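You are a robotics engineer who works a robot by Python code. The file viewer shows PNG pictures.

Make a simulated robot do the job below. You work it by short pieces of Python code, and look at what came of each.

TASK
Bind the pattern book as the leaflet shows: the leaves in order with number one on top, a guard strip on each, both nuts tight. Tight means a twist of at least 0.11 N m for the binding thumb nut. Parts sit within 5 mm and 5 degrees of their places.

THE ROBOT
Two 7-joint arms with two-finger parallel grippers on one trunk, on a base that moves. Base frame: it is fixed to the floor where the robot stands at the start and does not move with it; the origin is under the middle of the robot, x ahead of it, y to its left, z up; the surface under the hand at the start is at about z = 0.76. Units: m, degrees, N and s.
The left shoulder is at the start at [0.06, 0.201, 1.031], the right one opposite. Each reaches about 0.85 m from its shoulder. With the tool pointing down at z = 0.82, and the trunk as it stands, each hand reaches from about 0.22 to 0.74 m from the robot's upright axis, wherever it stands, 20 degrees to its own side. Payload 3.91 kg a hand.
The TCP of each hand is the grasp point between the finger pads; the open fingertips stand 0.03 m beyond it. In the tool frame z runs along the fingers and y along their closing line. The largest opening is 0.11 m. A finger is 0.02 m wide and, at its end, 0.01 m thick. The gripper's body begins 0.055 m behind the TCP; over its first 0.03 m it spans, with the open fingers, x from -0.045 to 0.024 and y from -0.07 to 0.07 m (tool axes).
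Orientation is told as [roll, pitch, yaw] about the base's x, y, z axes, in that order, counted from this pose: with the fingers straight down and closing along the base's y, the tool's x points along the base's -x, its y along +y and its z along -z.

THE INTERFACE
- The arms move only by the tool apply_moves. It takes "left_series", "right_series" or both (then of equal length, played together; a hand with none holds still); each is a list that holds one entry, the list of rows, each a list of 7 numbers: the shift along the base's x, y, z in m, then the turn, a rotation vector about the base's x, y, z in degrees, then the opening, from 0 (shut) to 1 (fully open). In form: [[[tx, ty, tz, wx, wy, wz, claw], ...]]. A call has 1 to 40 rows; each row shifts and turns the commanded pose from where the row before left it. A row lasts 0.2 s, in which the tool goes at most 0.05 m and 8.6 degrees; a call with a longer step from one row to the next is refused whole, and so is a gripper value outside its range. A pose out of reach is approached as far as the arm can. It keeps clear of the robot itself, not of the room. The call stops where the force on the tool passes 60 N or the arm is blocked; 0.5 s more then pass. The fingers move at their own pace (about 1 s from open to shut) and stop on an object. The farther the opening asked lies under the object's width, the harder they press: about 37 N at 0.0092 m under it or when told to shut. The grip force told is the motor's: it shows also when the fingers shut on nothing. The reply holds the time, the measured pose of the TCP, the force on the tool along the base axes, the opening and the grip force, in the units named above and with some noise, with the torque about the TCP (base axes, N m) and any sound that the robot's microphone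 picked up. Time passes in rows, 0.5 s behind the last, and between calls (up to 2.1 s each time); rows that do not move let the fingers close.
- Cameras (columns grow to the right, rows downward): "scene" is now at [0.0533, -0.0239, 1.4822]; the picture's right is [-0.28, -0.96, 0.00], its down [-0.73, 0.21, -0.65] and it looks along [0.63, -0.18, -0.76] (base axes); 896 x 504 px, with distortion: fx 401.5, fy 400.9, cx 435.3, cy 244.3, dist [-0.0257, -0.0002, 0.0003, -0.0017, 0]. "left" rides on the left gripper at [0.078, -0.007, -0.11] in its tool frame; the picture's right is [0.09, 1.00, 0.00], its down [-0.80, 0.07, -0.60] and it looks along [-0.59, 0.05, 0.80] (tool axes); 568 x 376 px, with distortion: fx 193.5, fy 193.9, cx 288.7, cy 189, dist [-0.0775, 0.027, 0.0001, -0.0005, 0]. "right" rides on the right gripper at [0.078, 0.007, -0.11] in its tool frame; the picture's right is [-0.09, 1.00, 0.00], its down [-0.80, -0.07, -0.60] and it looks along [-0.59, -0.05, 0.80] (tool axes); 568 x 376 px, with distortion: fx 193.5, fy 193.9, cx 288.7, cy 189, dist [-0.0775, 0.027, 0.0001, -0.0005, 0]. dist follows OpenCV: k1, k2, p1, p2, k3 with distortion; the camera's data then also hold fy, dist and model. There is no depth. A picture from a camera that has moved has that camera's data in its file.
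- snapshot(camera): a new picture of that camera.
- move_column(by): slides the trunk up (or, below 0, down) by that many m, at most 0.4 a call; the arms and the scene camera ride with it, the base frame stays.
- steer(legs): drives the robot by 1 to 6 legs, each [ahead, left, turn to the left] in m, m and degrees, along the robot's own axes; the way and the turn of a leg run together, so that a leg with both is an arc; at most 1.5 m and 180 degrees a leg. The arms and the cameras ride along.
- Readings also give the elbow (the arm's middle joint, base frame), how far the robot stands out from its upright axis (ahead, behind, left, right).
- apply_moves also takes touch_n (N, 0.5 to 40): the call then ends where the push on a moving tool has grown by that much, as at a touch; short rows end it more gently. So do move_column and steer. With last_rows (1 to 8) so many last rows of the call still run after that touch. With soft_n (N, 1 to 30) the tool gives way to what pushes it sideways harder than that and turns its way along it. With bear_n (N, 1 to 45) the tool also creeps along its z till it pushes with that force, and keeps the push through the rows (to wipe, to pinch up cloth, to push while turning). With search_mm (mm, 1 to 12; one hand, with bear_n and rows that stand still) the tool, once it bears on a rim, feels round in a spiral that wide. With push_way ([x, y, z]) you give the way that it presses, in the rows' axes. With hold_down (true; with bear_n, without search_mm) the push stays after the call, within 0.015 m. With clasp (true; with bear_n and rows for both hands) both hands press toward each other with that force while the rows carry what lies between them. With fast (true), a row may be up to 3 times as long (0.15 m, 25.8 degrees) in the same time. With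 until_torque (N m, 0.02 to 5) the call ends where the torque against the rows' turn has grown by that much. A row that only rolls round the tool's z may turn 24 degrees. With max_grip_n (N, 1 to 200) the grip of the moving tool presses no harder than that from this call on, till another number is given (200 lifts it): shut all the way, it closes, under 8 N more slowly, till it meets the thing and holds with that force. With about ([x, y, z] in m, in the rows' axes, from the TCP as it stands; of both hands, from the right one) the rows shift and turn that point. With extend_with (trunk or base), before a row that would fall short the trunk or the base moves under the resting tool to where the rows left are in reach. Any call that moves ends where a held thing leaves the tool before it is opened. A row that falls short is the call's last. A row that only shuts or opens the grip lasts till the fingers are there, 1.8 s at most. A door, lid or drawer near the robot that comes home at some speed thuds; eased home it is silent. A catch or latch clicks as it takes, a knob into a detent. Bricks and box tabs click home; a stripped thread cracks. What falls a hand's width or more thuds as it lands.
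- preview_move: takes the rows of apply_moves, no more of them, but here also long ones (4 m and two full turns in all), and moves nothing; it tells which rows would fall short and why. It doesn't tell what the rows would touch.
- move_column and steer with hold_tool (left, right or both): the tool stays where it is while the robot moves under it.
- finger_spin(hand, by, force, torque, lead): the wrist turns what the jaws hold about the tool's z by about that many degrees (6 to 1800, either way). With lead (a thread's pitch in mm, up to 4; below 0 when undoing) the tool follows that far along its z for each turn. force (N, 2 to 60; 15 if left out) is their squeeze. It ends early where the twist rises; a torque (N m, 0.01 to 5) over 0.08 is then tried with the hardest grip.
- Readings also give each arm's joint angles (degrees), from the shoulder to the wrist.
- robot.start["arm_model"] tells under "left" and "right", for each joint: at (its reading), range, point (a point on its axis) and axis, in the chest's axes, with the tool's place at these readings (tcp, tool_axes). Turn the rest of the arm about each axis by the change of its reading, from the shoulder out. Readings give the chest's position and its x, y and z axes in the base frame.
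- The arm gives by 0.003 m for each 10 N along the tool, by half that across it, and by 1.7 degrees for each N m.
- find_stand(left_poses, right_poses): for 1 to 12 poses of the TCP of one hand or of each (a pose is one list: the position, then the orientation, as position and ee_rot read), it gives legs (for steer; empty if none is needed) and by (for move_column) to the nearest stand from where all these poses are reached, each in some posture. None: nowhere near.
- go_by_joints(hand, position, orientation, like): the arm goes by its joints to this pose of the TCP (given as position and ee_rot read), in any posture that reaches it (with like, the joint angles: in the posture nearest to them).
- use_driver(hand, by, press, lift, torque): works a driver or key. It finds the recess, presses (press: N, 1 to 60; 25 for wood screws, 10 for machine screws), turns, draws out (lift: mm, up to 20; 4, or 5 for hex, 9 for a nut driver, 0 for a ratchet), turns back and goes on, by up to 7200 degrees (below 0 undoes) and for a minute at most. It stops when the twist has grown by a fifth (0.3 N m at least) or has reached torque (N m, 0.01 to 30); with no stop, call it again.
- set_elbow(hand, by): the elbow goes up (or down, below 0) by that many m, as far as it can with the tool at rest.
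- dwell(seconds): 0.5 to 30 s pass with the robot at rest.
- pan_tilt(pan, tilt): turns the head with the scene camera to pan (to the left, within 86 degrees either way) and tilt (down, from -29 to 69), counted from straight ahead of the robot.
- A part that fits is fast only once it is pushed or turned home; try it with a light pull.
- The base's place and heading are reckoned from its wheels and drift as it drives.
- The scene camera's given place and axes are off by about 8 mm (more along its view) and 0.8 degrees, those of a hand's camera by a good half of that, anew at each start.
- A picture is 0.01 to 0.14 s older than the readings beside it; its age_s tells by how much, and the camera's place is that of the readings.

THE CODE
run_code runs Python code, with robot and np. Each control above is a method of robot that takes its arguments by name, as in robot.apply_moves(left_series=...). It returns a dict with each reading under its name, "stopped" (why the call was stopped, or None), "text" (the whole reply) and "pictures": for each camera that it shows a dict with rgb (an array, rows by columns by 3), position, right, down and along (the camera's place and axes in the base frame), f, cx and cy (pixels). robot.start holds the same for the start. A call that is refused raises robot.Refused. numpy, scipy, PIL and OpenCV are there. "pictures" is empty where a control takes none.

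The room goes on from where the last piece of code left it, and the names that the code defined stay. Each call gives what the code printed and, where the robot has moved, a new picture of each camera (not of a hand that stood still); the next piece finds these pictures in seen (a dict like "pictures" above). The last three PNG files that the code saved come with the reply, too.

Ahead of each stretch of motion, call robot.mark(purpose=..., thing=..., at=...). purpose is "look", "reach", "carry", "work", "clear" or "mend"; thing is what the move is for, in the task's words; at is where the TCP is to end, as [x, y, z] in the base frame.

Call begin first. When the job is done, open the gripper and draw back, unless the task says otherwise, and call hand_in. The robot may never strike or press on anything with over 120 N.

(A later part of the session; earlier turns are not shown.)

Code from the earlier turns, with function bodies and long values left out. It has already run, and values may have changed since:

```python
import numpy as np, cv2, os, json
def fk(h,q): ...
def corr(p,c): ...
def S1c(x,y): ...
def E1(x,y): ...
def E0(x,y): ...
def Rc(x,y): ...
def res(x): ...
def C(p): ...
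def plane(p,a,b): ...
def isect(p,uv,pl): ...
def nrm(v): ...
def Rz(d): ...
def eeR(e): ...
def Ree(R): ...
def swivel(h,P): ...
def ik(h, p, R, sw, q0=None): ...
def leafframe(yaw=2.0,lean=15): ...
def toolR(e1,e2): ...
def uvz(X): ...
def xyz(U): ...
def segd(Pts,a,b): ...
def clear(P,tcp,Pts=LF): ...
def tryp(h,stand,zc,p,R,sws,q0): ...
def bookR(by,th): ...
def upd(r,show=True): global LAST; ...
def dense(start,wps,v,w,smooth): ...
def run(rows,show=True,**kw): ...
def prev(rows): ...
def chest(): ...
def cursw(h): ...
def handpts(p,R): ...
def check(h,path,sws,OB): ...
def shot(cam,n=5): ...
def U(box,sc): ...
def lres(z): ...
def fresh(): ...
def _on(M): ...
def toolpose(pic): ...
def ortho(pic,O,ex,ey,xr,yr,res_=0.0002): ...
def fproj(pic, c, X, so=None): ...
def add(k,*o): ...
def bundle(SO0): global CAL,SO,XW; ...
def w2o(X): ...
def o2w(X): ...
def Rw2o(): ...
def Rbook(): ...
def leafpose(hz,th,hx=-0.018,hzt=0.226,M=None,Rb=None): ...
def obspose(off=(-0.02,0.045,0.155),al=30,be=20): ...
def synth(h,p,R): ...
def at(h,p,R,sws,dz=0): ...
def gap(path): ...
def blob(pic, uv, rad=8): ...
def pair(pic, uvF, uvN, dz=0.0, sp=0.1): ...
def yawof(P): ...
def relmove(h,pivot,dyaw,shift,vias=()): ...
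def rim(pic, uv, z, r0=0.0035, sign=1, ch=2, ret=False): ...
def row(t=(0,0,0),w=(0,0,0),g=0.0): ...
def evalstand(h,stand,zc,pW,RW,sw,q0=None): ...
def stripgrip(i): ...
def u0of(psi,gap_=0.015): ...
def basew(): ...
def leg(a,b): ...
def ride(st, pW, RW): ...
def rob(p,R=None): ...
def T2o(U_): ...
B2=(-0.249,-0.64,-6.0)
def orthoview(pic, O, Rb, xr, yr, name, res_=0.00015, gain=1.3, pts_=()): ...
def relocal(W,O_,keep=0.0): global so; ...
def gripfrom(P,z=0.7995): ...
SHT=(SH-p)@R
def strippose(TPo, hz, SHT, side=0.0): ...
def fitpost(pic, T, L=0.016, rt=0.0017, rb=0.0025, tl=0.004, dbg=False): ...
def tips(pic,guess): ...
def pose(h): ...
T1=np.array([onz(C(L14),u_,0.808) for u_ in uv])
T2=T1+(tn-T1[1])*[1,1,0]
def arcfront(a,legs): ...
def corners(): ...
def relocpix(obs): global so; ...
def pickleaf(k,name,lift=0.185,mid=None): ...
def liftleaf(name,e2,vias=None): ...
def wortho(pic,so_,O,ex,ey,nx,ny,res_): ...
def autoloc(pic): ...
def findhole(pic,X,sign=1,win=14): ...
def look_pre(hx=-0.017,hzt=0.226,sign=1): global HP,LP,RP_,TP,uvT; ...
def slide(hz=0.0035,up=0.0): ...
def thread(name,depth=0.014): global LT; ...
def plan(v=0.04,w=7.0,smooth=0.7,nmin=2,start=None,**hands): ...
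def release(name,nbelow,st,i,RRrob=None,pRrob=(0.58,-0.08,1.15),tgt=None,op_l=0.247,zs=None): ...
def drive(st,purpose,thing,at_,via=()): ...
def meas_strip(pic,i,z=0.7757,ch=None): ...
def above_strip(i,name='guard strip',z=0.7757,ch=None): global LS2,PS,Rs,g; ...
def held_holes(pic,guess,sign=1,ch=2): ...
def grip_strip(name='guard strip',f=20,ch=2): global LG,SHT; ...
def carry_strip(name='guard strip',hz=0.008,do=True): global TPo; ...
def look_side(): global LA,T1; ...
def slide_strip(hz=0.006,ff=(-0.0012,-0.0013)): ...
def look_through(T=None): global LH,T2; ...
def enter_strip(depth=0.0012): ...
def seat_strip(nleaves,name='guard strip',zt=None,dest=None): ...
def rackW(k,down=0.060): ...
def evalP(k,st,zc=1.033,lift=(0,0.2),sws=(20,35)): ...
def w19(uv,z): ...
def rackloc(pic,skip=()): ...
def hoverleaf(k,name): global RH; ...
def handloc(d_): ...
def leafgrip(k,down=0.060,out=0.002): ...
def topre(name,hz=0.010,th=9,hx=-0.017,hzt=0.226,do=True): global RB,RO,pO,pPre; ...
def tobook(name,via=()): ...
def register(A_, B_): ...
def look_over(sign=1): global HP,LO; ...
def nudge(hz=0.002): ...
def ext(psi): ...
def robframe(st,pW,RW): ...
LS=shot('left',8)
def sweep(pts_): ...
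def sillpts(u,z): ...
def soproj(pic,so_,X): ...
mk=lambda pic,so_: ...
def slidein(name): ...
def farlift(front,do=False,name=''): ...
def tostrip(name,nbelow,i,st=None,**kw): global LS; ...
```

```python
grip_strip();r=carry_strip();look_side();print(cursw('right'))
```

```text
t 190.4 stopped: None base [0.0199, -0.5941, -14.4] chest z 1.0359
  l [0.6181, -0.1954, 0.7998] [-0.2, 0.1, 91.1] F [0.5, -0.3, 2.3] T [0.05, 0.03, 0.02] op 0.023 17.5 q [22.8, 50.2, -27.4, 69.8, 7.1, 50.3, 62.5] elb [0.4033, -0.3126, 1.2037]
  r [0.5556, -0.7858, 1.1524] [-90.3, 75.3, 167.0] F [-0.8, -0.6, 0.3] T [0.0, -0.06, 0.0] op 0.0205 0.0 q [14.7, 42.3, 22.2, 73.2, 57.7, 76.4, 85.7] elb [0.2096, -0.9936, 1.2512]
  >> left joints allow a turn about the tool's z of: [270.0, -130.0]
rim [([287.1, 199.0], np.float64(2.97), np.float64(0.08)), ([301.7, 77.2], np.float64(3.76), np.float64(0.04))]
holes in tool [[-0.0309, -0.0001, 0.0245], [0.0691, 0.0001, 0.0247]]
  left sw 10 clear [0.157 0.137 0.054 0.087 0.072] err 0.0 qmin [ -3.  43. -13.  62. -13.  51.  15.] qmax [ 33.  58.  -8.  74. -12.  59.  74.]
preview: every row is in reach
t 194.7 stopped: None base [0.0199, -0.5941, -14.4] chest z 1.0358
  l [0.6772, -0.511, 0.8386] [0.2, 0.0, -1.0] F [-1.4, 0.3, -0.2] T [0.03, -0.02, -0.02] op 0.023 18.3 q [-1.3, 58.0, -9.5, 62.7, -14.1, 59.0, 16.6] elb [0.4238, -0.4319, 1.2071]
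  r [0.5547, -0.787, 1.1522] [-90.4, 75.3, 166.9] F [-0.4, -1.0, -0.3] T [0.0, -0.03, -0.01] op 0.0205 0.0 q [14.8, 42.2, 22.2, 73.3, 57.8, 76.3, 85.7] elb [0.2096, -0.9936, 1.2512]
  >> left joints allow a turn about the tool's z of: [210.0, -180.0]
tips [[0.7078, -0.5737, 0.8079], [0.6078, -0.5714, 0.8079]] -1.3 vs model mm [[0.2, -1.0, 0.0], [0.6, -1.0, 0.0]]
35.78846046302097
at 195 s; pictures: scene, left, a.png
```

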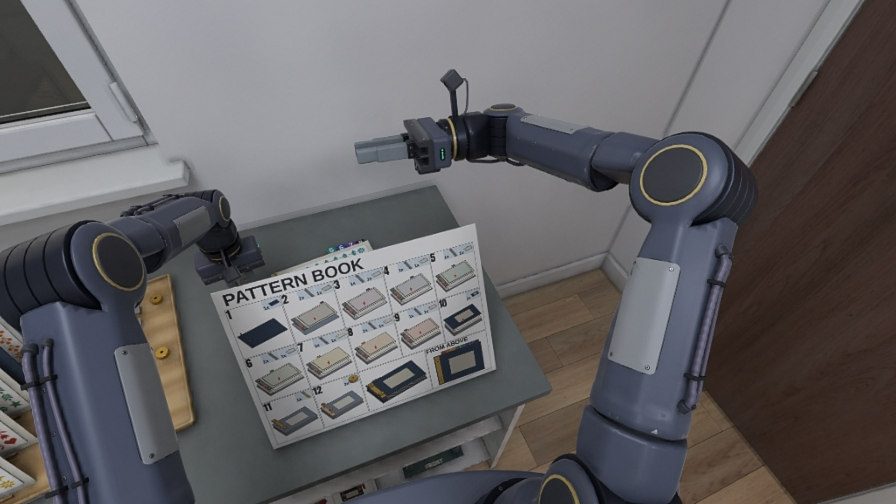

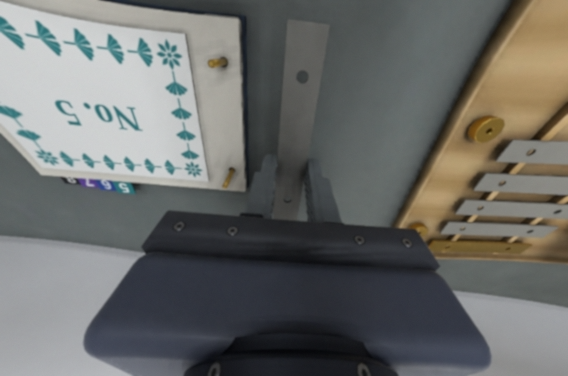

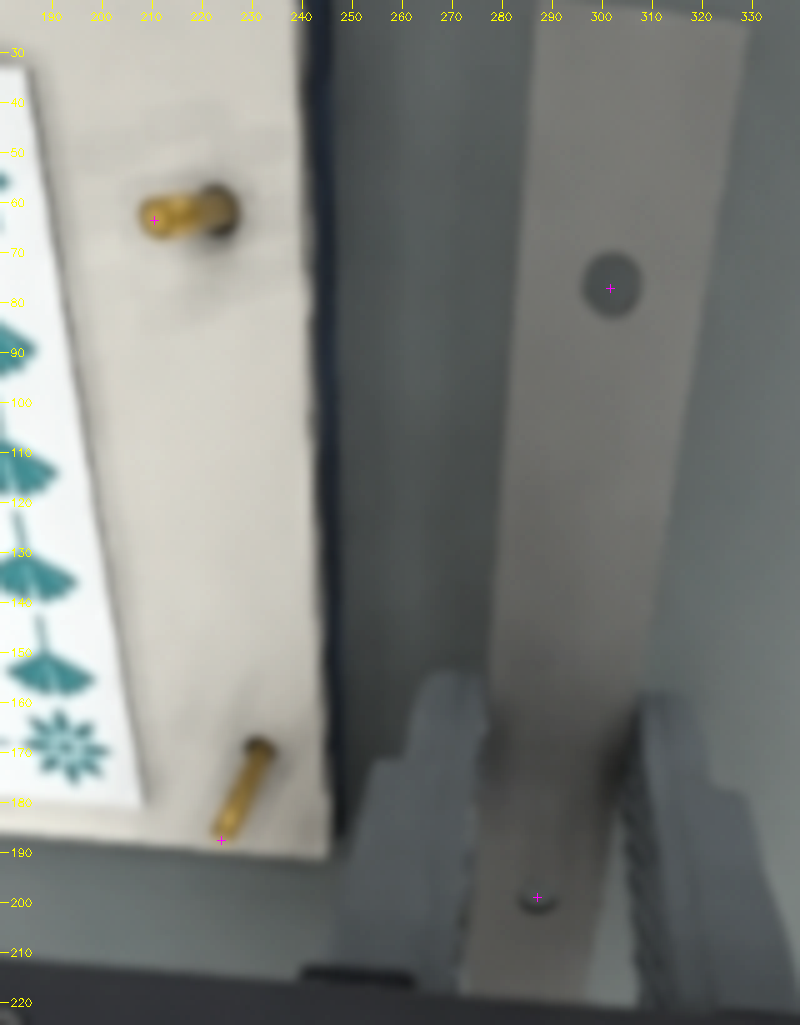

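```python
def over_and_in():
    r=slide_strip(ff=(0,0));look_through();os.rename('a.png','b.png')
    p,R=toolpose(LH);e_=(p+SHT@R.T-T2)[:,:2];d_=np.linalg.norm((T2-T1)[1,:2])
    if np.linalg.norm(e_,axis=1).max()<0.0021 and d_<0.0022:
        r=enter_strip();look_through(T2)
    else: print('NOT entered')
over_and_in()
```

```text
t 196.3 stopped: None base [0.0199, -0.594, -14.4] chest z 1.0358
  l [0.6758, -0.571, 0.8394] [0.2, 0.0, -1.5] F [-0.4, 0.0, 0.1] T [-0.02, 0.0, -0.01] op 0.023 17.8 q [-6.6, 61.8, -9.3, 59.1, -13.7, 60.8, 21.5] elb [0.4201, -0.464, 1.196]
  r [0.5547, -0.7872, 1.1521] [-90.4, 75.3, 166.9] F [-0.1, -1.1, 0.7] T [-0.02, 0.02, 0.01] op 0.0205 0.0 q [14.8, 42.2, 22.2, 73.3, 57.8, 76.3, 85.7] elb [0.2096, -0.9936, 1.2512]
  >> left joints allow a turn about the tool's z of: [210.0, -170.0]
holes-tips by arm mm [[-0.89, 1.34, 7.43], [-0.94, 1.82, 7.29]] by sight [[0.05, 0.46, 7.43], [0.01, 0.94, 7.29]]
t 197.5 stopped: None base [0.0199, -0.5941, -14.4] chest z 1.0358
  l [0.6759, -0.5721, 0.8302] [0.2, 0.2, -1.0] F [0.1, -0.5, -0.3] T [0.03, 0.03, -0.02] op 0.023 18.0 q [-6.4, 62.8, -9.4, 58.9, -13.6, 60.1, 22.1] elb [0.423, -0.4669, 1.1913]
  r [0.5546, -0.7871, 1.1522] [-90.4, 75.3, 166.9] F [-0.7, -0.7, 0.1] T [0.03, 0.0, 0.01] op 0.0205 0.1 q [14.8, 42.2, 22.2, 73.3, 57.8, 76.3, 85.7] elb [0.2096, -0.9936, 1.2512]
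  >> left joints allow a turn about the tool's z of: [210.0, -170.0]
holes-tips by arm mm [[-0.32, -0.49, -2.35], [-0.38, -0.74, -2.31]] by sight [[0.29, 0.22, -2.35], [0.22, -0.03, -2.31]]
at 197 s; pictures: scene, left, b.png, a.png
```

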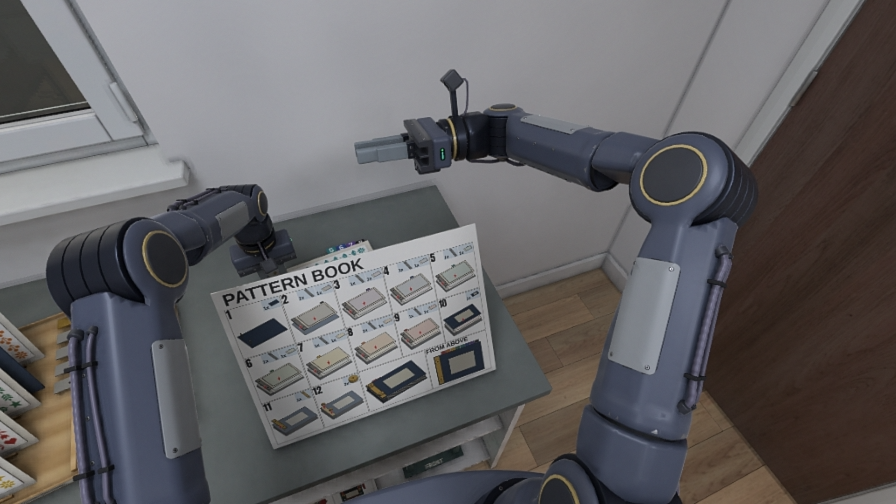

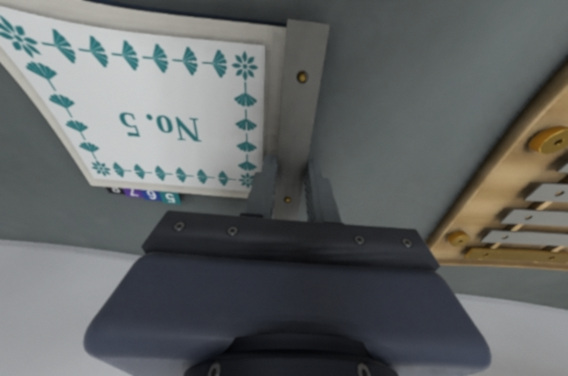

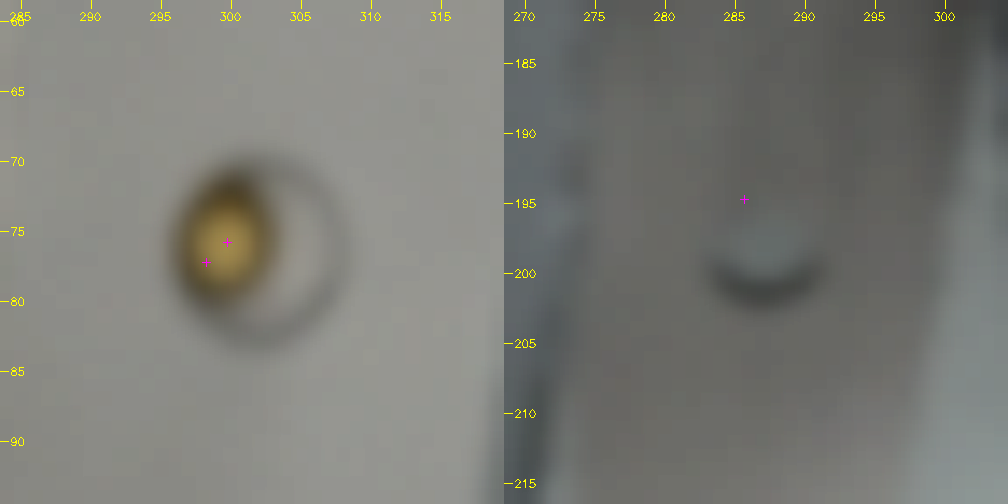

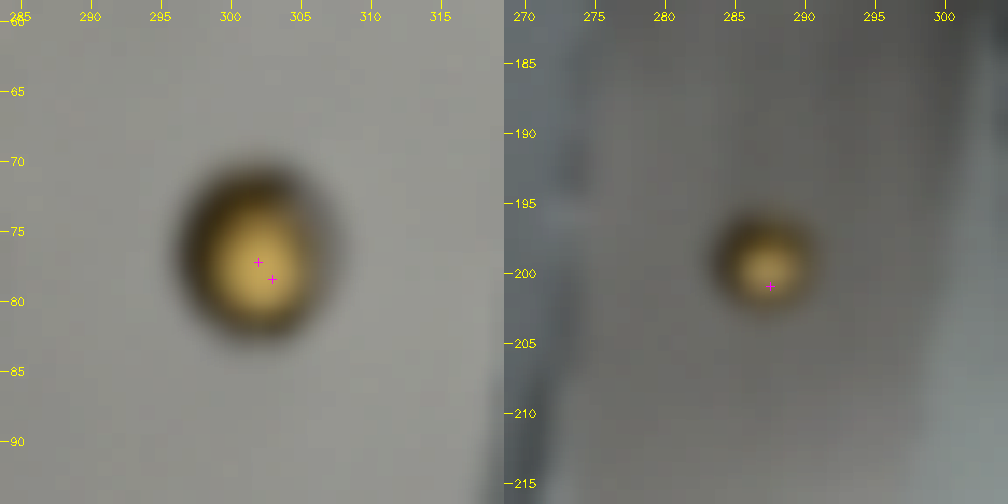

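```python
r=seat_strip(4);os.rename('b.png','c.png')
LEFT=['l3','l1','l4','cv','l2']
P4=(-0.275,-0.11,8.3);evalP('l4',P4,sws=(36,45));print(sweep([basew(),P4]))
r=drive(P4,'reach','leaf 4',w2o(rackW('l4')[0]))
rackloc(shot('scene'));r=hoverleaf('l4','leaf 4');hb=U((170,90),5);print(cursw('right'))
```

```text
t 199.0 stopped: None base [0.0199, -0.5941, -14.4] chest z 1.0358
  l [0.6751, -0.5704, 0.8047] [0.2, 0.2, -1.0] F [0.3, 0.5, 0.1] T [0.0, 0.02, 0.02] op 0.023 17.6 q [-5.5, 65.1, -9.6, 59.0, -13.7, 57.5, 22.0] elb [0.4335, -0.4707, 1.181]
  r [0.5547, -0.7871, 1.1521] [-90.4, 75.3, 166.9] F [-0.4, -0.1, 0.0] T [-0.02, 0.01, -0.01] op 0.0205 0.0 q [14.8, 42.2, 22.2, 73.3, 57.8, 76.3, 85.7] elb [0.2096, -0.9936, 1.2512]
  >> left joints allow a turn about the tool's z of: [210.0, -170.0]
let go at [ 0.6757 -0.572   0.8046]
t 203.9 stopped: None base [0.0199, -0.5941, -14.4] chest z 1.0362
  l [0.6466, -0.3649, 1.0988] [-21.5, 30.8, 63.2] F [-0.3, -0.2, -0.4] T [-0.01, -0.02, 0.04] op 0.1078 0.1 q [18.3, 29.2, -9.4, 57.8, 23.6, 86.3, 54.1] elb [0.3168, -0.3075, 1.293]
  r [0.5559, -0.7874, 1.1511] [-90.3, 75.3, 167.0] F [-0.1, -0.1, -0.4] T [-0.03, 0.01, 0.02] op 0.0205 0.1 q [14.7, 42.3, 22.2, 73.2, 57.7, 76.4, 85.7] elb [0.2096, -0.9936, 1.2512]
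  >> left joints allow a turn about the tool's z of: [240.0, -120.0]
l4 (-0.275, -0.11, 8.3) 0 36 [19. 78. 15. 60. 53. 78. 62.] 0.0 [0.076 0.056 0.07 ]
l4 (-0.275, -0.11, 8.3) 0 45 [23. 79. 24. 60. 44. 74. 65.] 0.0 [0.06  0.04  0.054]
l4 (-0.275, -0.11, 8.3) 0.2 36 [11. 63. 18. 51. 55. 81. 85.] 0.0 [0.143 0.123 0.121]
l4 (-0.275, -0.11, 8.3) 0.2 45 [15. 65. 28. 51. 46. 78. 87.] 0.0 [0.124 0.104 0.106]
0.093
[[-0.011, 0.534, 14.417]] (np.float64(0.0084), array([-0.275, -0.11 ,  8.3  ]))
t 207.3 stopped: None base [0.0788, -0.0711, -0.3] chest z 1.0357
  l [0.6314, 0.3018, 1.1004] [-21.3, 30.9, 76.8] F [-0.2, -0.2, 0.4] T [0.04, 0.01, 0.03] op 0.1078 0.0 q [18.4, 29.3, -9.4, 57.6, 23.6, 86.4, 54.1] elb [0.297, 0.2803, 1.2967]
  r [0.641, -0.1295, 1.1515] [-90.1, 75.3, -179.2] F [0.2, 0.3, 1.3] T [0.01, -0.02, -0.02] op 0.0205 0.0 q [14.7, 42.3, 22.2, 73.1, 57.7, 76.4, 85.7] elb [0.3565, -0.4147, 1.2502]
[-0.2713 -0.1161  7.9831]
['_tNL', '_tNR', '_tFR', '_n1', '_n2', '_lfb', '_r1', '_r2', '_lab', '_sail', '_sail2']
base [-0.2697 -0.1138  8.2691] moved by [0.0016 0.0023 0.286 ] res [-0.  -0.   0.1  0.  -0.1 -0.   0.2 -0.  -0.  -0.   0.  -0.1  0.1 -0.   0.  -0.  -0.3  0.1  0.1  0.1 -0.1 -0. ]
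  right sw 25 clear [0.136 0.116 0.109 0.171 0.261] err 0.0 qmin [ 6. 41.  5. 59. 64. 82. 69.] qmax [10. 66.  7. 73. 67. 84. 82.]
  right sw 35 clear [0.113 0.093 0.09  0.171 0.261] err 0.0 qmin [14. 42. 16. 59. 55. 77. 71.] qmax [15. 67. 21. 73. 58. 79. 85.]
preview: every row is in reach
t 210.0 stopped: None base [0.0788, -0.0712, -0.3] chest z 1.0357
  l [0.6315, 0.3014, 1.1005] [-21.3, 30.9, 76.8] F [0.3, -0.6, 0.3] T [0.03, 0.01, -0.02] op 0.1078 0.0 q [18.4, 29.2, -9.4, 57.6, 23.6, 86.4, 54.1] elb [0.297, 0.2803, 1.2967]
  r [0.6872, -0.1173, 0.9651] [-90.4, 75.3, -178.9] F [-0.9, 1.3, 0.6] T [0.0, 0.02, 0.02] op 0.0205 0.2 q [16.0, 67.2, 18.9, 61.1, 53.3, 76.9, 72.2] elb [0.4338, -0.4017, 1.1297]
  >> right joints allow a turn about the tool's z of: [100.0, -290.0]
37.490233821978975
at 210 s; pictures: scene, right, left, c.png, b.png
```

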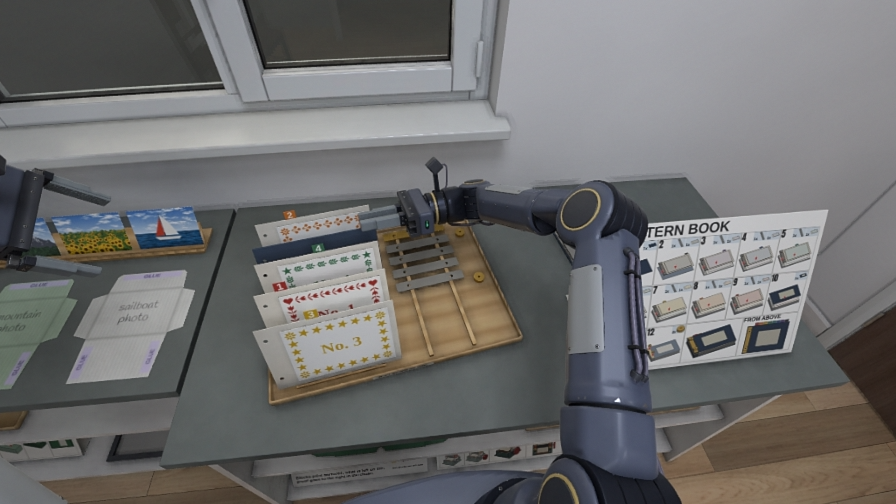

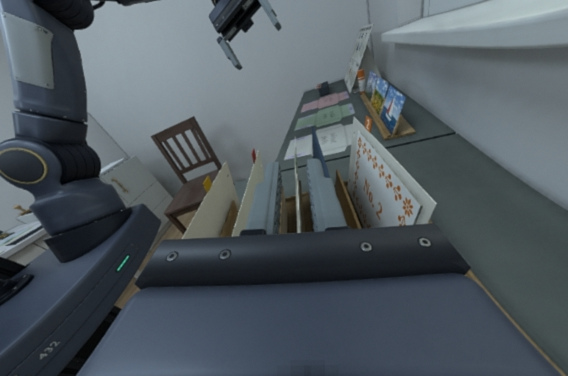

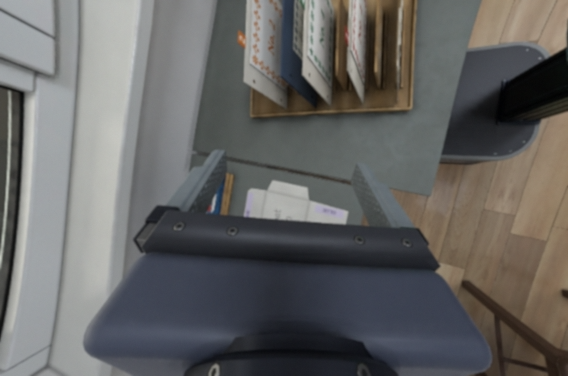

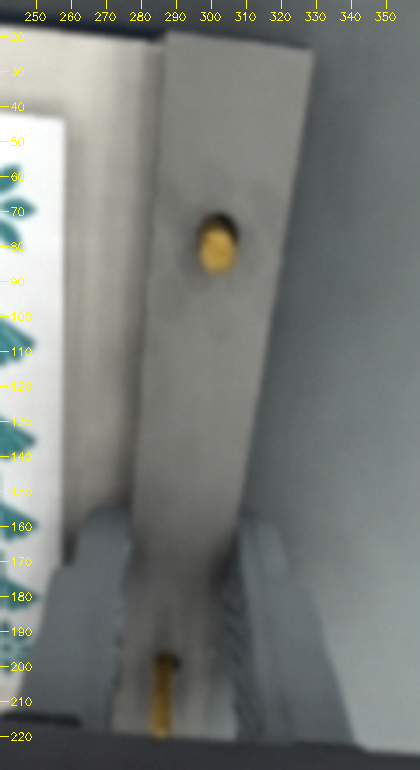

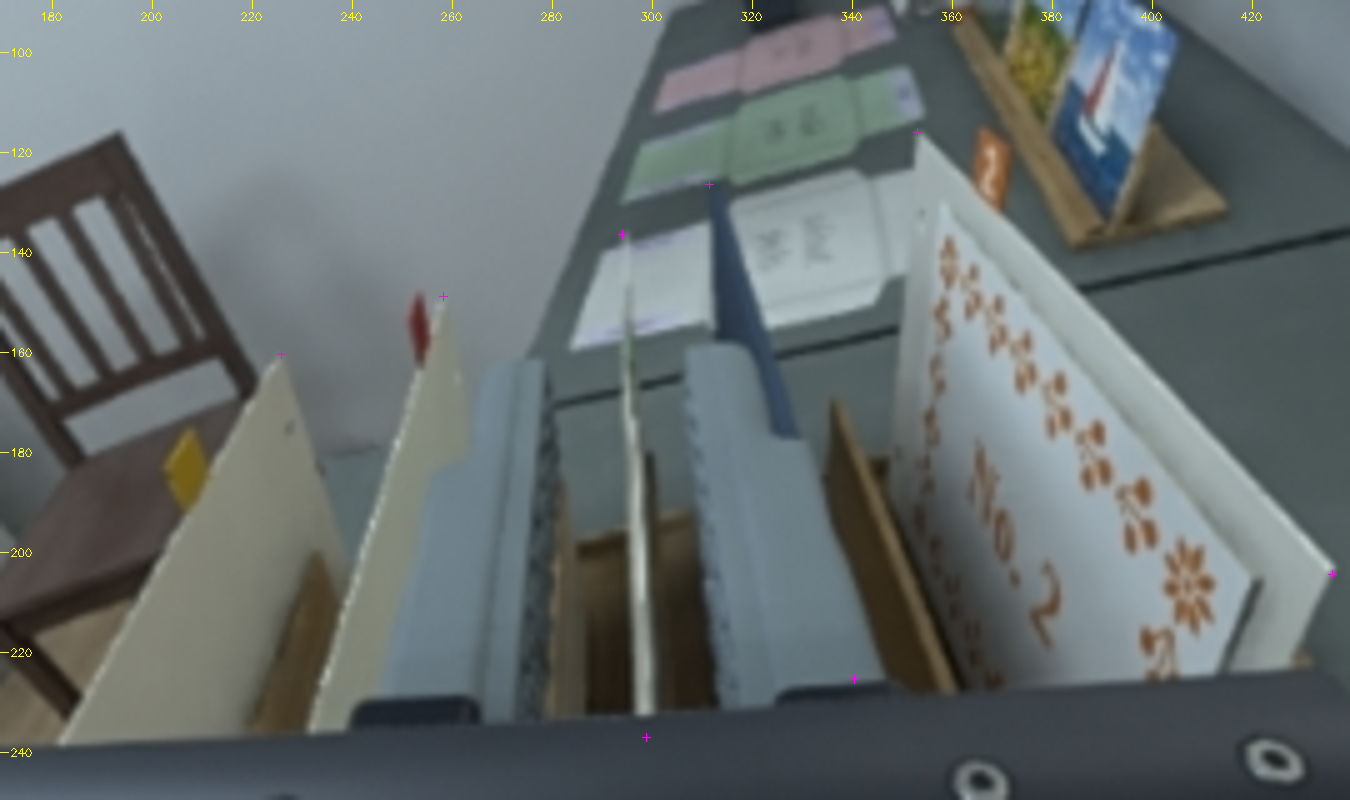

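```python
G,Rg_,e1,e2=pickleaf('l4','leaf 4')
r=liftleaf('leaf 4',e2);print(cursw('right'))
```

```text
t 212.4 stopped: None base [0.0788, -0.0712, -0.3] chest z 1.0357
  l [0.6314, 0.3014, 1.1005] [-21.3, 30.9, 76.8] F [0.2, 0.5, 0.7] T [-0.01, 0.0, -0.01] op 0.1078 0.0 q [18.4, 29.2, -9.4, 57.6, 23.6, 86.4, 54.1] elb [0.297, 0.2803, 1.2967]
  r [0.6575, -0.1181, 0.8598] [-90.6, 75.3, -179.3] F [-0.6, -0.8, 0.5] T [0.0, 0.02, 0.14] op 0.0026 37.5 q [20.0, 77.0, 17.4, 62.7, 51.6, 75.3, 60.7] elb [0.4442, -0.4047, 1.0664]
  >> right joints allow a turn about the tool's z of: [110.0, -280.0]
t 216.3 stopped: None base [0.0788, -0.0712, -0.3] chest z 1.0357
  l [0.6314, 0.3014, 1.1005] [-21.3, 30.9, 76.8] F [-0.4, 0.6, 0.4] T [0.0, -0.02, -0.04] op 0.1078 0.1 q [18.4, 29.3, -9.4, 57.6, 23.6, 86.4, 54.1] elb [0.297, 0.2803, 1.2967]
  r [0.656, -0.1126, 1.1717] [-80.2, 17.8, -178.1] F [0.5, -0.1, -0.4] T [-0.06, 0.01, 0.02] op 0.0026 36.8 q [3.7, 39.6, 11.1, 67.2, 55.8, 75.5, 150.8] elb [0.3528, -0.3772, 1.2748]
  >> right joints allow a turn about the tool's z of: [20.0, -360.0]
28.59678462723363
at 216 s; pictures: scene, right
```

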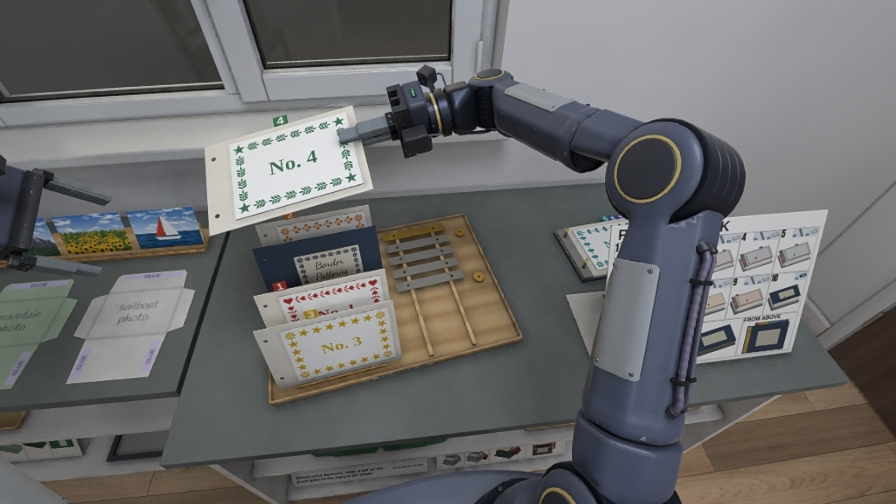

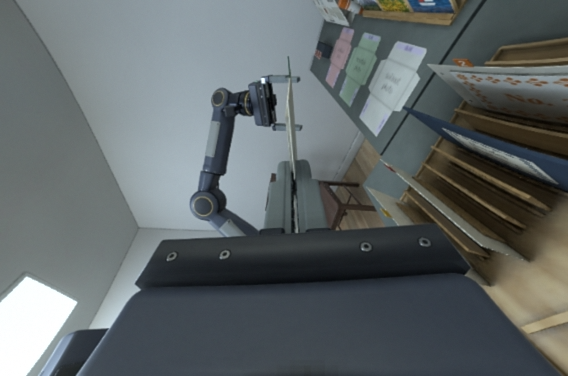

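```python
print(cursw('left'));tobook('leaf 4');r=topre('leaf 4');look_pre()
```

```text
14.633318977512372
[[-0.086, -0.711, 0.031]] (np.float64(0.015), array([-0.252, -0.83 ,  8.3  ]))
t 220.4 stopped: None base [-0.0143, -0.7899, -0.4] chest z 1.0349
  l [0.5374, -0.4234, 1.1003] [-21.4, 30.8, 76.6] F [-0.9, 0.5, 0.6] T [0.0, 0.0, 0.04] op 0.1078 0.1 q [18.4, 29.3, -9.4, 57.6, 23.6, 86.4, 54.1] elb [0.2066, -0.4443, 1.2917]
  r [0.5611, -0.837, 1.1695] [-80.3, 18.0, -178.3] F [0.2, 0.3, -0.4] T [-0.07, -0.01, -0.01] op 0.0026 36.7 q [3.7, 39.8, 11.1, 67.1, 55.8, 75.6, 150.7] elb [0.2559, -1.1011, 1.2754]
[-0.2546 -0.8384  8.1691]
15 patches
base [-0.2535 -0.8403  8.1568] moved by [ 0.0012 -0.0019 -0.0123] res [-0.   0.  -0.   0.   0.  -0.  -0.  -0.   0.1 -0.   0.   0.   0.  -0.  -0.   0.  -0.   0.  -0.   0.   0.1 -0.1  0.  -0.  -0.  -0.  -0.   0.  -0.1  0. ]
gap 0.065
  left sw 15 clear [0.143 0.123 0.031 0.08  0.07 ] err 0.0 qmin [17. 29. -9. 36. 23. 65. 53.] qmax [19. 67. -4. 57. 24. 86. 59.]
  right sw 20 clear [0.079 0.059 0.069 0.128 0.117] err 0.0 qmin [ -3.  40.  -2.  24.  62.  80. 148.] qmax [  7.  90.  -0.  66.  63.  84. 160.]
preview: every row is in reach
leaf to leaflet 0.056
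t 223.3 stopped: None base [-0.0143, -0.7897, -0.4] chest z 1.0363
  l [0.674, -0.5065, 0.8377] [-21.4, 31.1, 77.2] F [-1.3, 0.8, 0.2] T [0.0, -0.01, 0.02] op 0.1078 0.1 q [17.5, 66.5, -6.0, 41.7, 26.5, 64.5, 51.7] elb [0.3408, -0.4628, 1.1311]
  r [0.663, -0.8249, 0.8503] [-81.1, 0.0, 178.6] F [0.6, 1.0, 0.0] T [-0.06, -0.02, 0.01] op 0.0026 37.4 q [8.7, 89.6, 7.7, 26.1, 53.4, 81.2, 155.1] elb [0.3746, -1.0467, 1.0194]
  >> left joints allow a turn about the tool's z of: [240.0, -130.0]
  >> right joints allow a turn about the tool's z of: [10.0, -330.0]
13.401511918490096 28.344300077240895
tips [[0.7023, -0.5767, 0.8079], [0.6024, -0.5745, 0.8079]] -1.25 holes [[0.7016, -0.6068, 0.8132], [0.6016, -0.6041, 0.8132]] -1.58 rim [(np.float64(3.38), np.float64(0.12)), (np.float64(3.47), np.float64(0.12))] in tool [[0.0326, 0.0022, 0.2233], [-0.0674, 0.0021, 0.2235]]
at 223 s; pictures: scene, right, left, a.png, b.png
```

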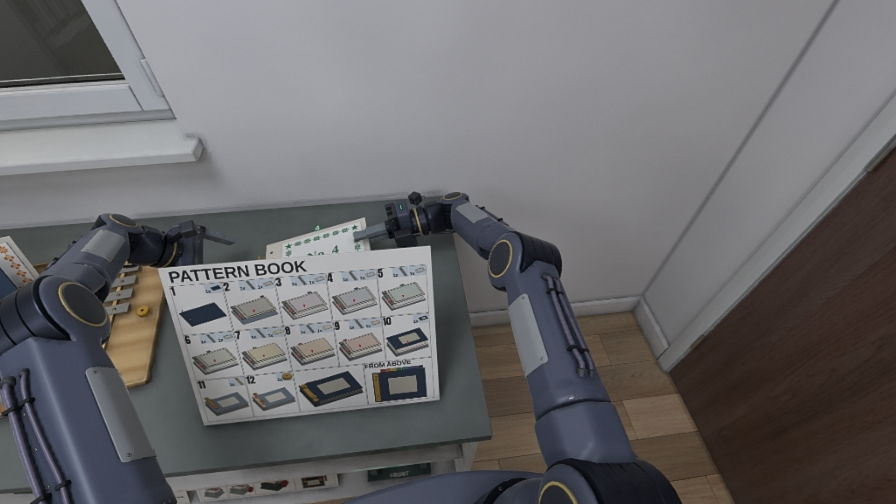

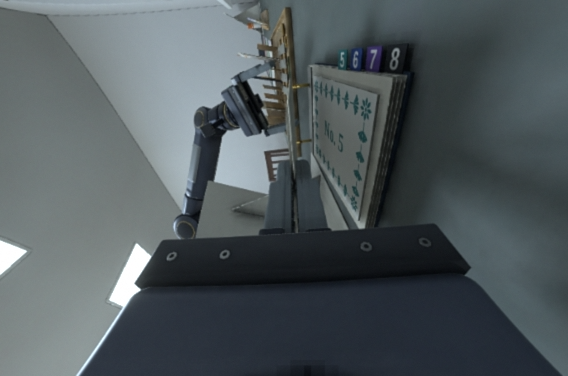

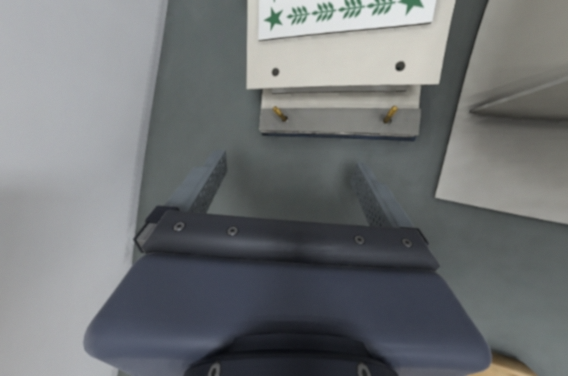

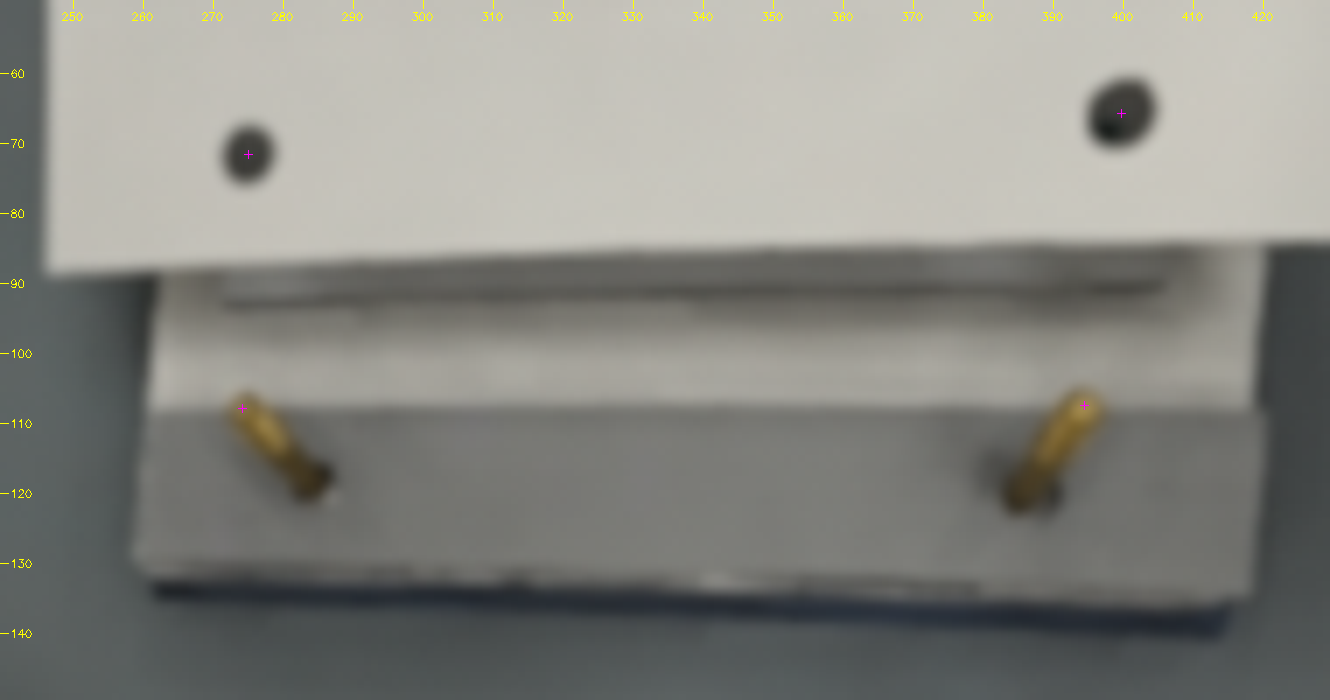

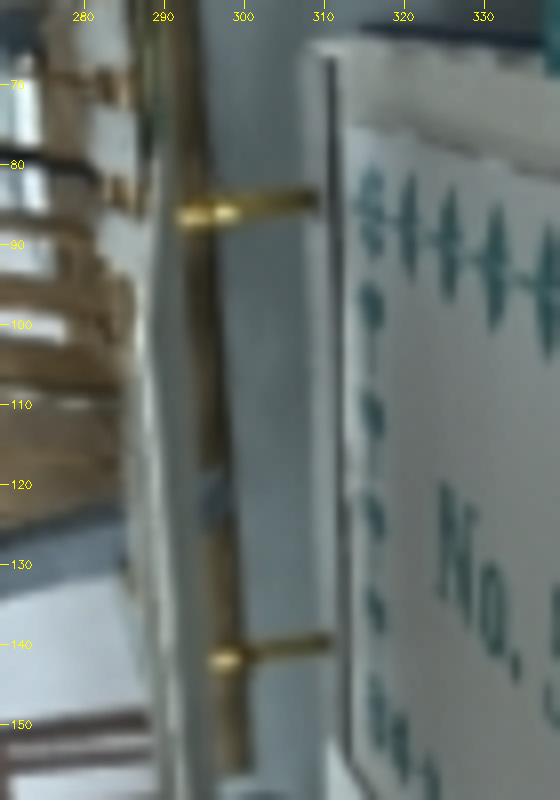

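```python
r=slide(0.0035,0.002);look_over()
```

```text
t 225.2 stopped: None base [-0.0143, -0.7897, -0.4] chest z 1.0362
  l [0.674, -0.5062, 0.8381] [-21.3, 31.0, 77.2] F [0.4, 0.3, -1.0] T [0.02, 0.02, 0.0] op 0.1078 0.0 q [17.5, 66.4, -6.1, 41.6, 26.5, 64.5, 51.7] elb [0.3408, -0.4628, 1.1311]
  r [0.6647, -0.7937, 0.85] [-80.9, -0.1, 179.1] F [-0.7, 0.3, -0.8] T [-0.07, -0.03, 0.0] op 0.0026 37.4 q [5.9, 91.7, 8.2, 23.9, 53.6, 79.5, 156.4] elb [0.3757, -1.0273, 1.0128]
  >> right joints allow a turn about the tool's z of: [10.0, -330.0]
cam moved [0.  0.2 0.4]
background shift mm [[0.33, 0.1, 0.0], [-0.04, 0.19, 0.0], [-0.09, -0.04, -0.0]]
holes - tips mm [[-0.83, 1.37, 3.17], [-0.84, 1.11, 3.17]] rim [(np.float64(3.24), np.float64(0.12)), (np.float64(3.42), np.float64(0.08))]
at 225 s; pictures: scene, right, a.png
```

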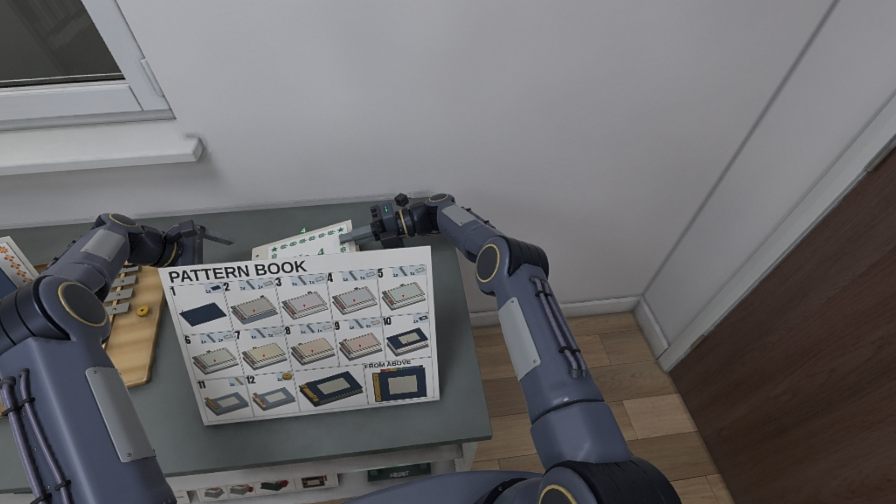

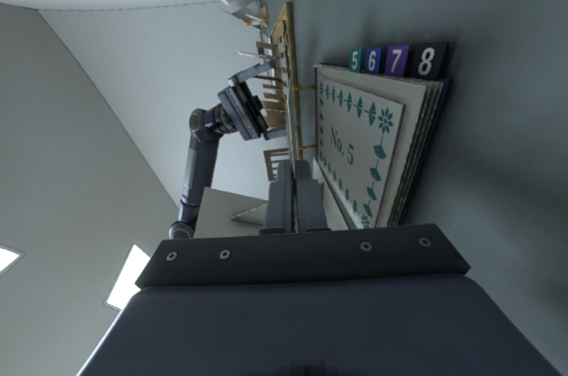

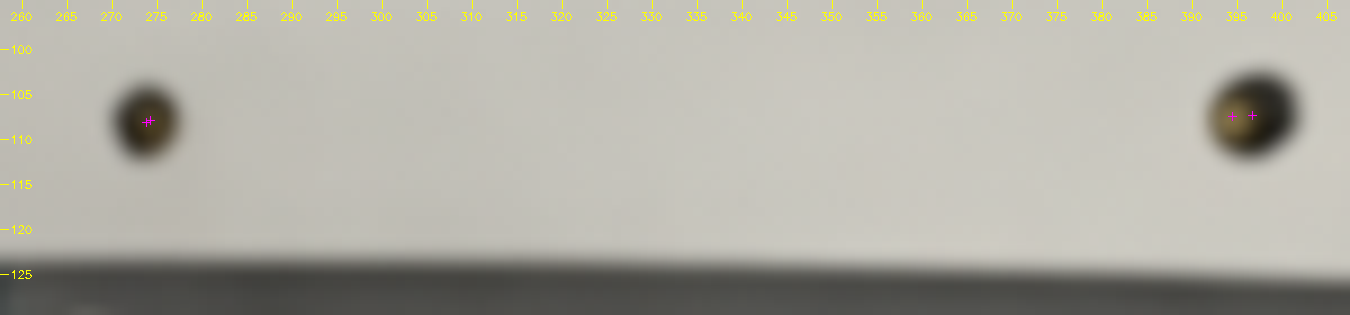

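```python
r=thread('leaf 4',0.012)
```

```text
t 226.6 stopped: None base [-0.0143, -0.7897, -0.4] chest z 1.0362
  l [0.674, -0.5062, 0.8381] [-21.3, 31.0, 77.2] F [-0.1, 0.4, -0.3] T [0.02, 0.0, -0.01] op 0.1078 0.0 q [17.5, 66.4, -6.1, 41.6, 26.5, 64.5, 51.7] elb [0.3408, -0.4628, 1.1311]
  r [0.6652, -0.796, 0.8357] [-80.9, -0.1, 179.1] F [0.5, -0.2, -0.1] T [-0.04, -0.01, -0.04] op 0.0026 36.7 q [6.3, 94.7, 8.1, 20.0, 53.3, 80.7, 156.7] elb [0.3746, -1.022, 0.9972]
  >> right joints allow a turn about the tool's z of: [10.0, -330.0]
at 227 s; pictures: scene, right, a.png
```

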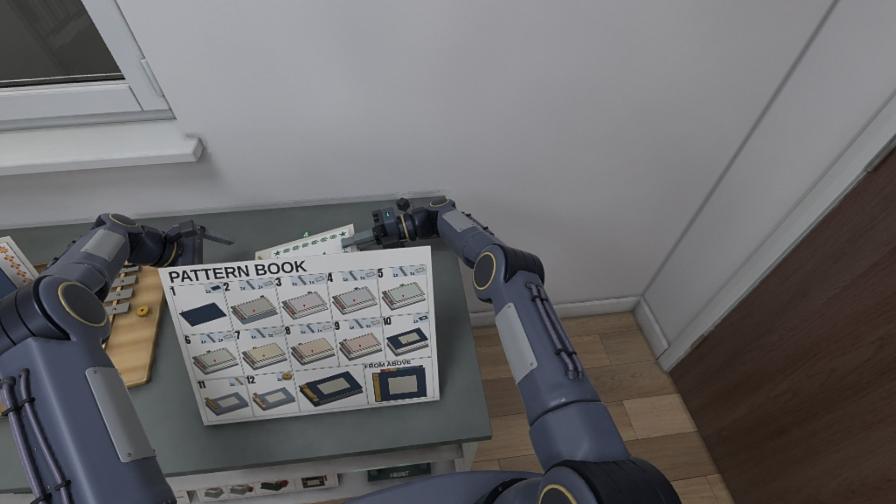

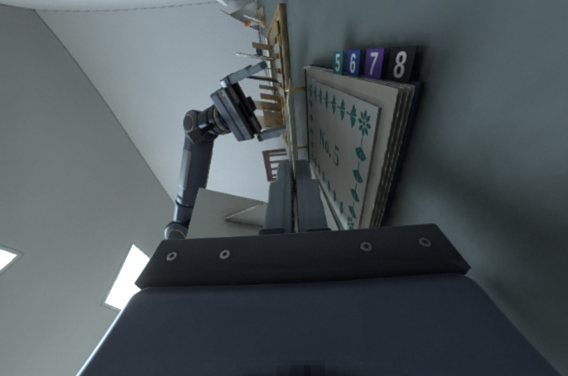

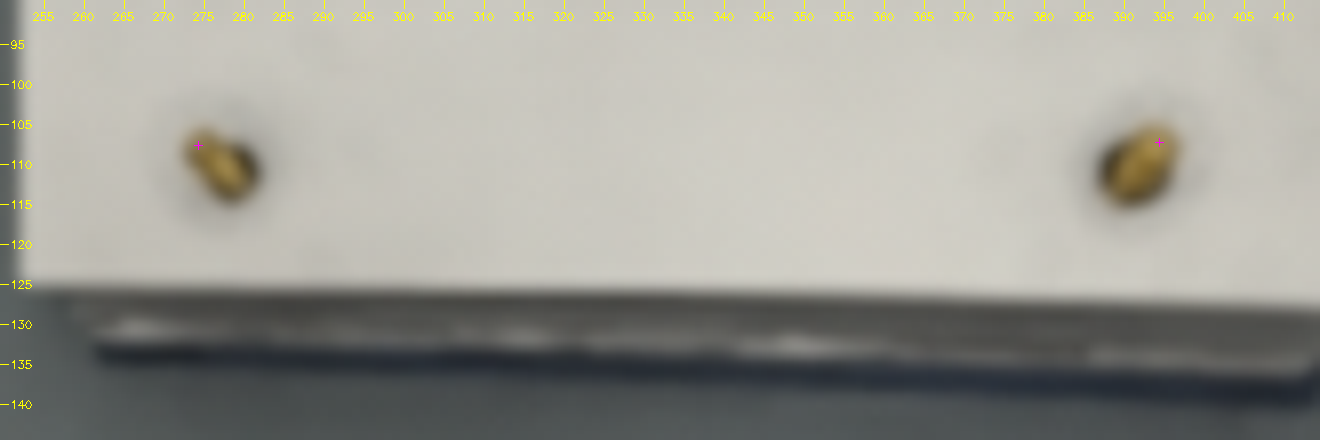

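```python
tostrip('leaf 4',4,5,pRrob=(0.54,-0.08,1.15));print(cursw('left'),cursw('right'))
```

```text
left sw 12 clear [0.14  0.12  0.03  0.084 0.095] err 0.0 qmin [ 17.  43.  -8.  40. -12.  65.  52.] qmax [29. 67. -7. 55. 28. 72. 75.]
  right sw 20 clear [0.078 0.058 0.073 0.088 0.097] err 0.0 qmin [ 2. 38. -1. 19. 61. 83. 79.] qmax [  8.  94.   0.  78.  70.  87. 157.]
preview: every row is in reach
t 233.7 stopped: None base [-0.0143, -0.7897, -0.4] chest z 1.0381
  l [0.5043, -0.2547, 0.9248] [0.1, 0.1, 105.5] F [-0.2, 0.9, -0.6] T [0.03, 0.04, 0.03] op 0.0271 0.2 q [18.7, 45.0, -30.1, 55.6, 5.7, 70.5, 66.3] elb [0.2726, -0.4413, 1.2339]
  r [0.5253, -0.871, 1.1498] [-90.2, 75.4, -179.1] F [1.0, -0.5, -0.2] T [-0.02, 0.04, 0.0] op 0.0214 0.1 q [18.0, 39.4, 23.2, 78.0, 57.6, 77.5, 83.6] elb [0.2415, -1.1495, 1.2595]
  >> left joints allow a turn about the tool's z of: [260.0, -120.0]
  >> right joints allow a turn about the tool's z of: [90.0, -320.0]
[[0.008, 0.201, -14.157]] (np.float64(0.0127), array([-0.249, -0.64 , -6.   ]))
t 235.7 stopped: None base [0.0212, -0.5934, -14.8] chest z 1.0375
  l [0.6577, -0.2002, 0.9238] [0.1, 0.2, 91.4] F [0.5, -0.4, 0.2] T [-0.05, 0.0, 0.01] op 0.0271 0.1 q [18.7, 45.1, -30.1, 55.6, 5.8, 70.6, 66.3] elb [0.39, -0.3229, 1.236]
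  r [0.5263, -0.8022, 1.1503] [-90.2, 75.4, 166.8] F [-0.1, 0.0, -0.2] T [0.0, -0.01, -0.02] op 0.0214 0.1 q [17.9, 39.4, 23.2, 78.0, 57.6, 77.5, 83.6] elb [0.1835, -1.0041, 1.2585]
[-0.2476 -0.6408 -6.2432]
15 patches
base [-0.2478 -0.6403 -6.4553] moved by [-0.0002  0.0005 -0.2121] res [-0.2  0.  -0.  -0.1  0.1 -0.1 -0.1 -0.  -0.   0.   0.1 -0.  -0.1 -0.  -0.   0.   0.1 -0.  -0.1  0.   0.   0.   0.2 -0.  -0.   0.   0.   0.1  0.2  0. ]
strip [[0.6523, -0.165, 0.7757], [0.6546, -0.2649, 0.7757]] len 0.1 yaw 91.32 vs model mm [[-0.6, -0.7], [-0.2, 0.9]]
t 237.2 stopped: None base [0.0211, -0.5935, -14.8] chest z 1.0301
  l [0.6513, -0.1949, 0.8173] [0.1, 0.3, 91.4] F [1.0, 0.3, -0.6] T [-0.01, -0.04, 0.02] op 0.0271 0.0 q [23.0, 52.8, -28.4, 59.4, 8.1, 58.5, 64.3] elb [0.4152, -0.3169, 1.1886]
  r [0.5261, -0.8027, 1.1503] [-90.2, 75.4, 166.8] F [-0.1, -0.2, 0.9] T [0.02, 0.01, -0.04] op 0.0214 0.1 q [17.6, 38.9, 23.1, 77.6, 57.8, 77.7, 84.4] elb [0.1827, -1.0035, 1.2563]
  >> left joints allow a turn about the tool's z of: [260.0, -120.0]
strip [[0.6506, -0.1663, 0.7757], [0.653, -0.2662, 0.7757]] len 0.0999 yaw 91.34 vs model mm [[-2.3, -2.1], [-1.8, -0.4]]
left to go mm [  0.3   0.  -16.8] deg [ 0.22 -0.09 -0.11]
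-6.653400703802216 35.4822979958893
at 237 s; pictures: scene, right, left, a.png
```

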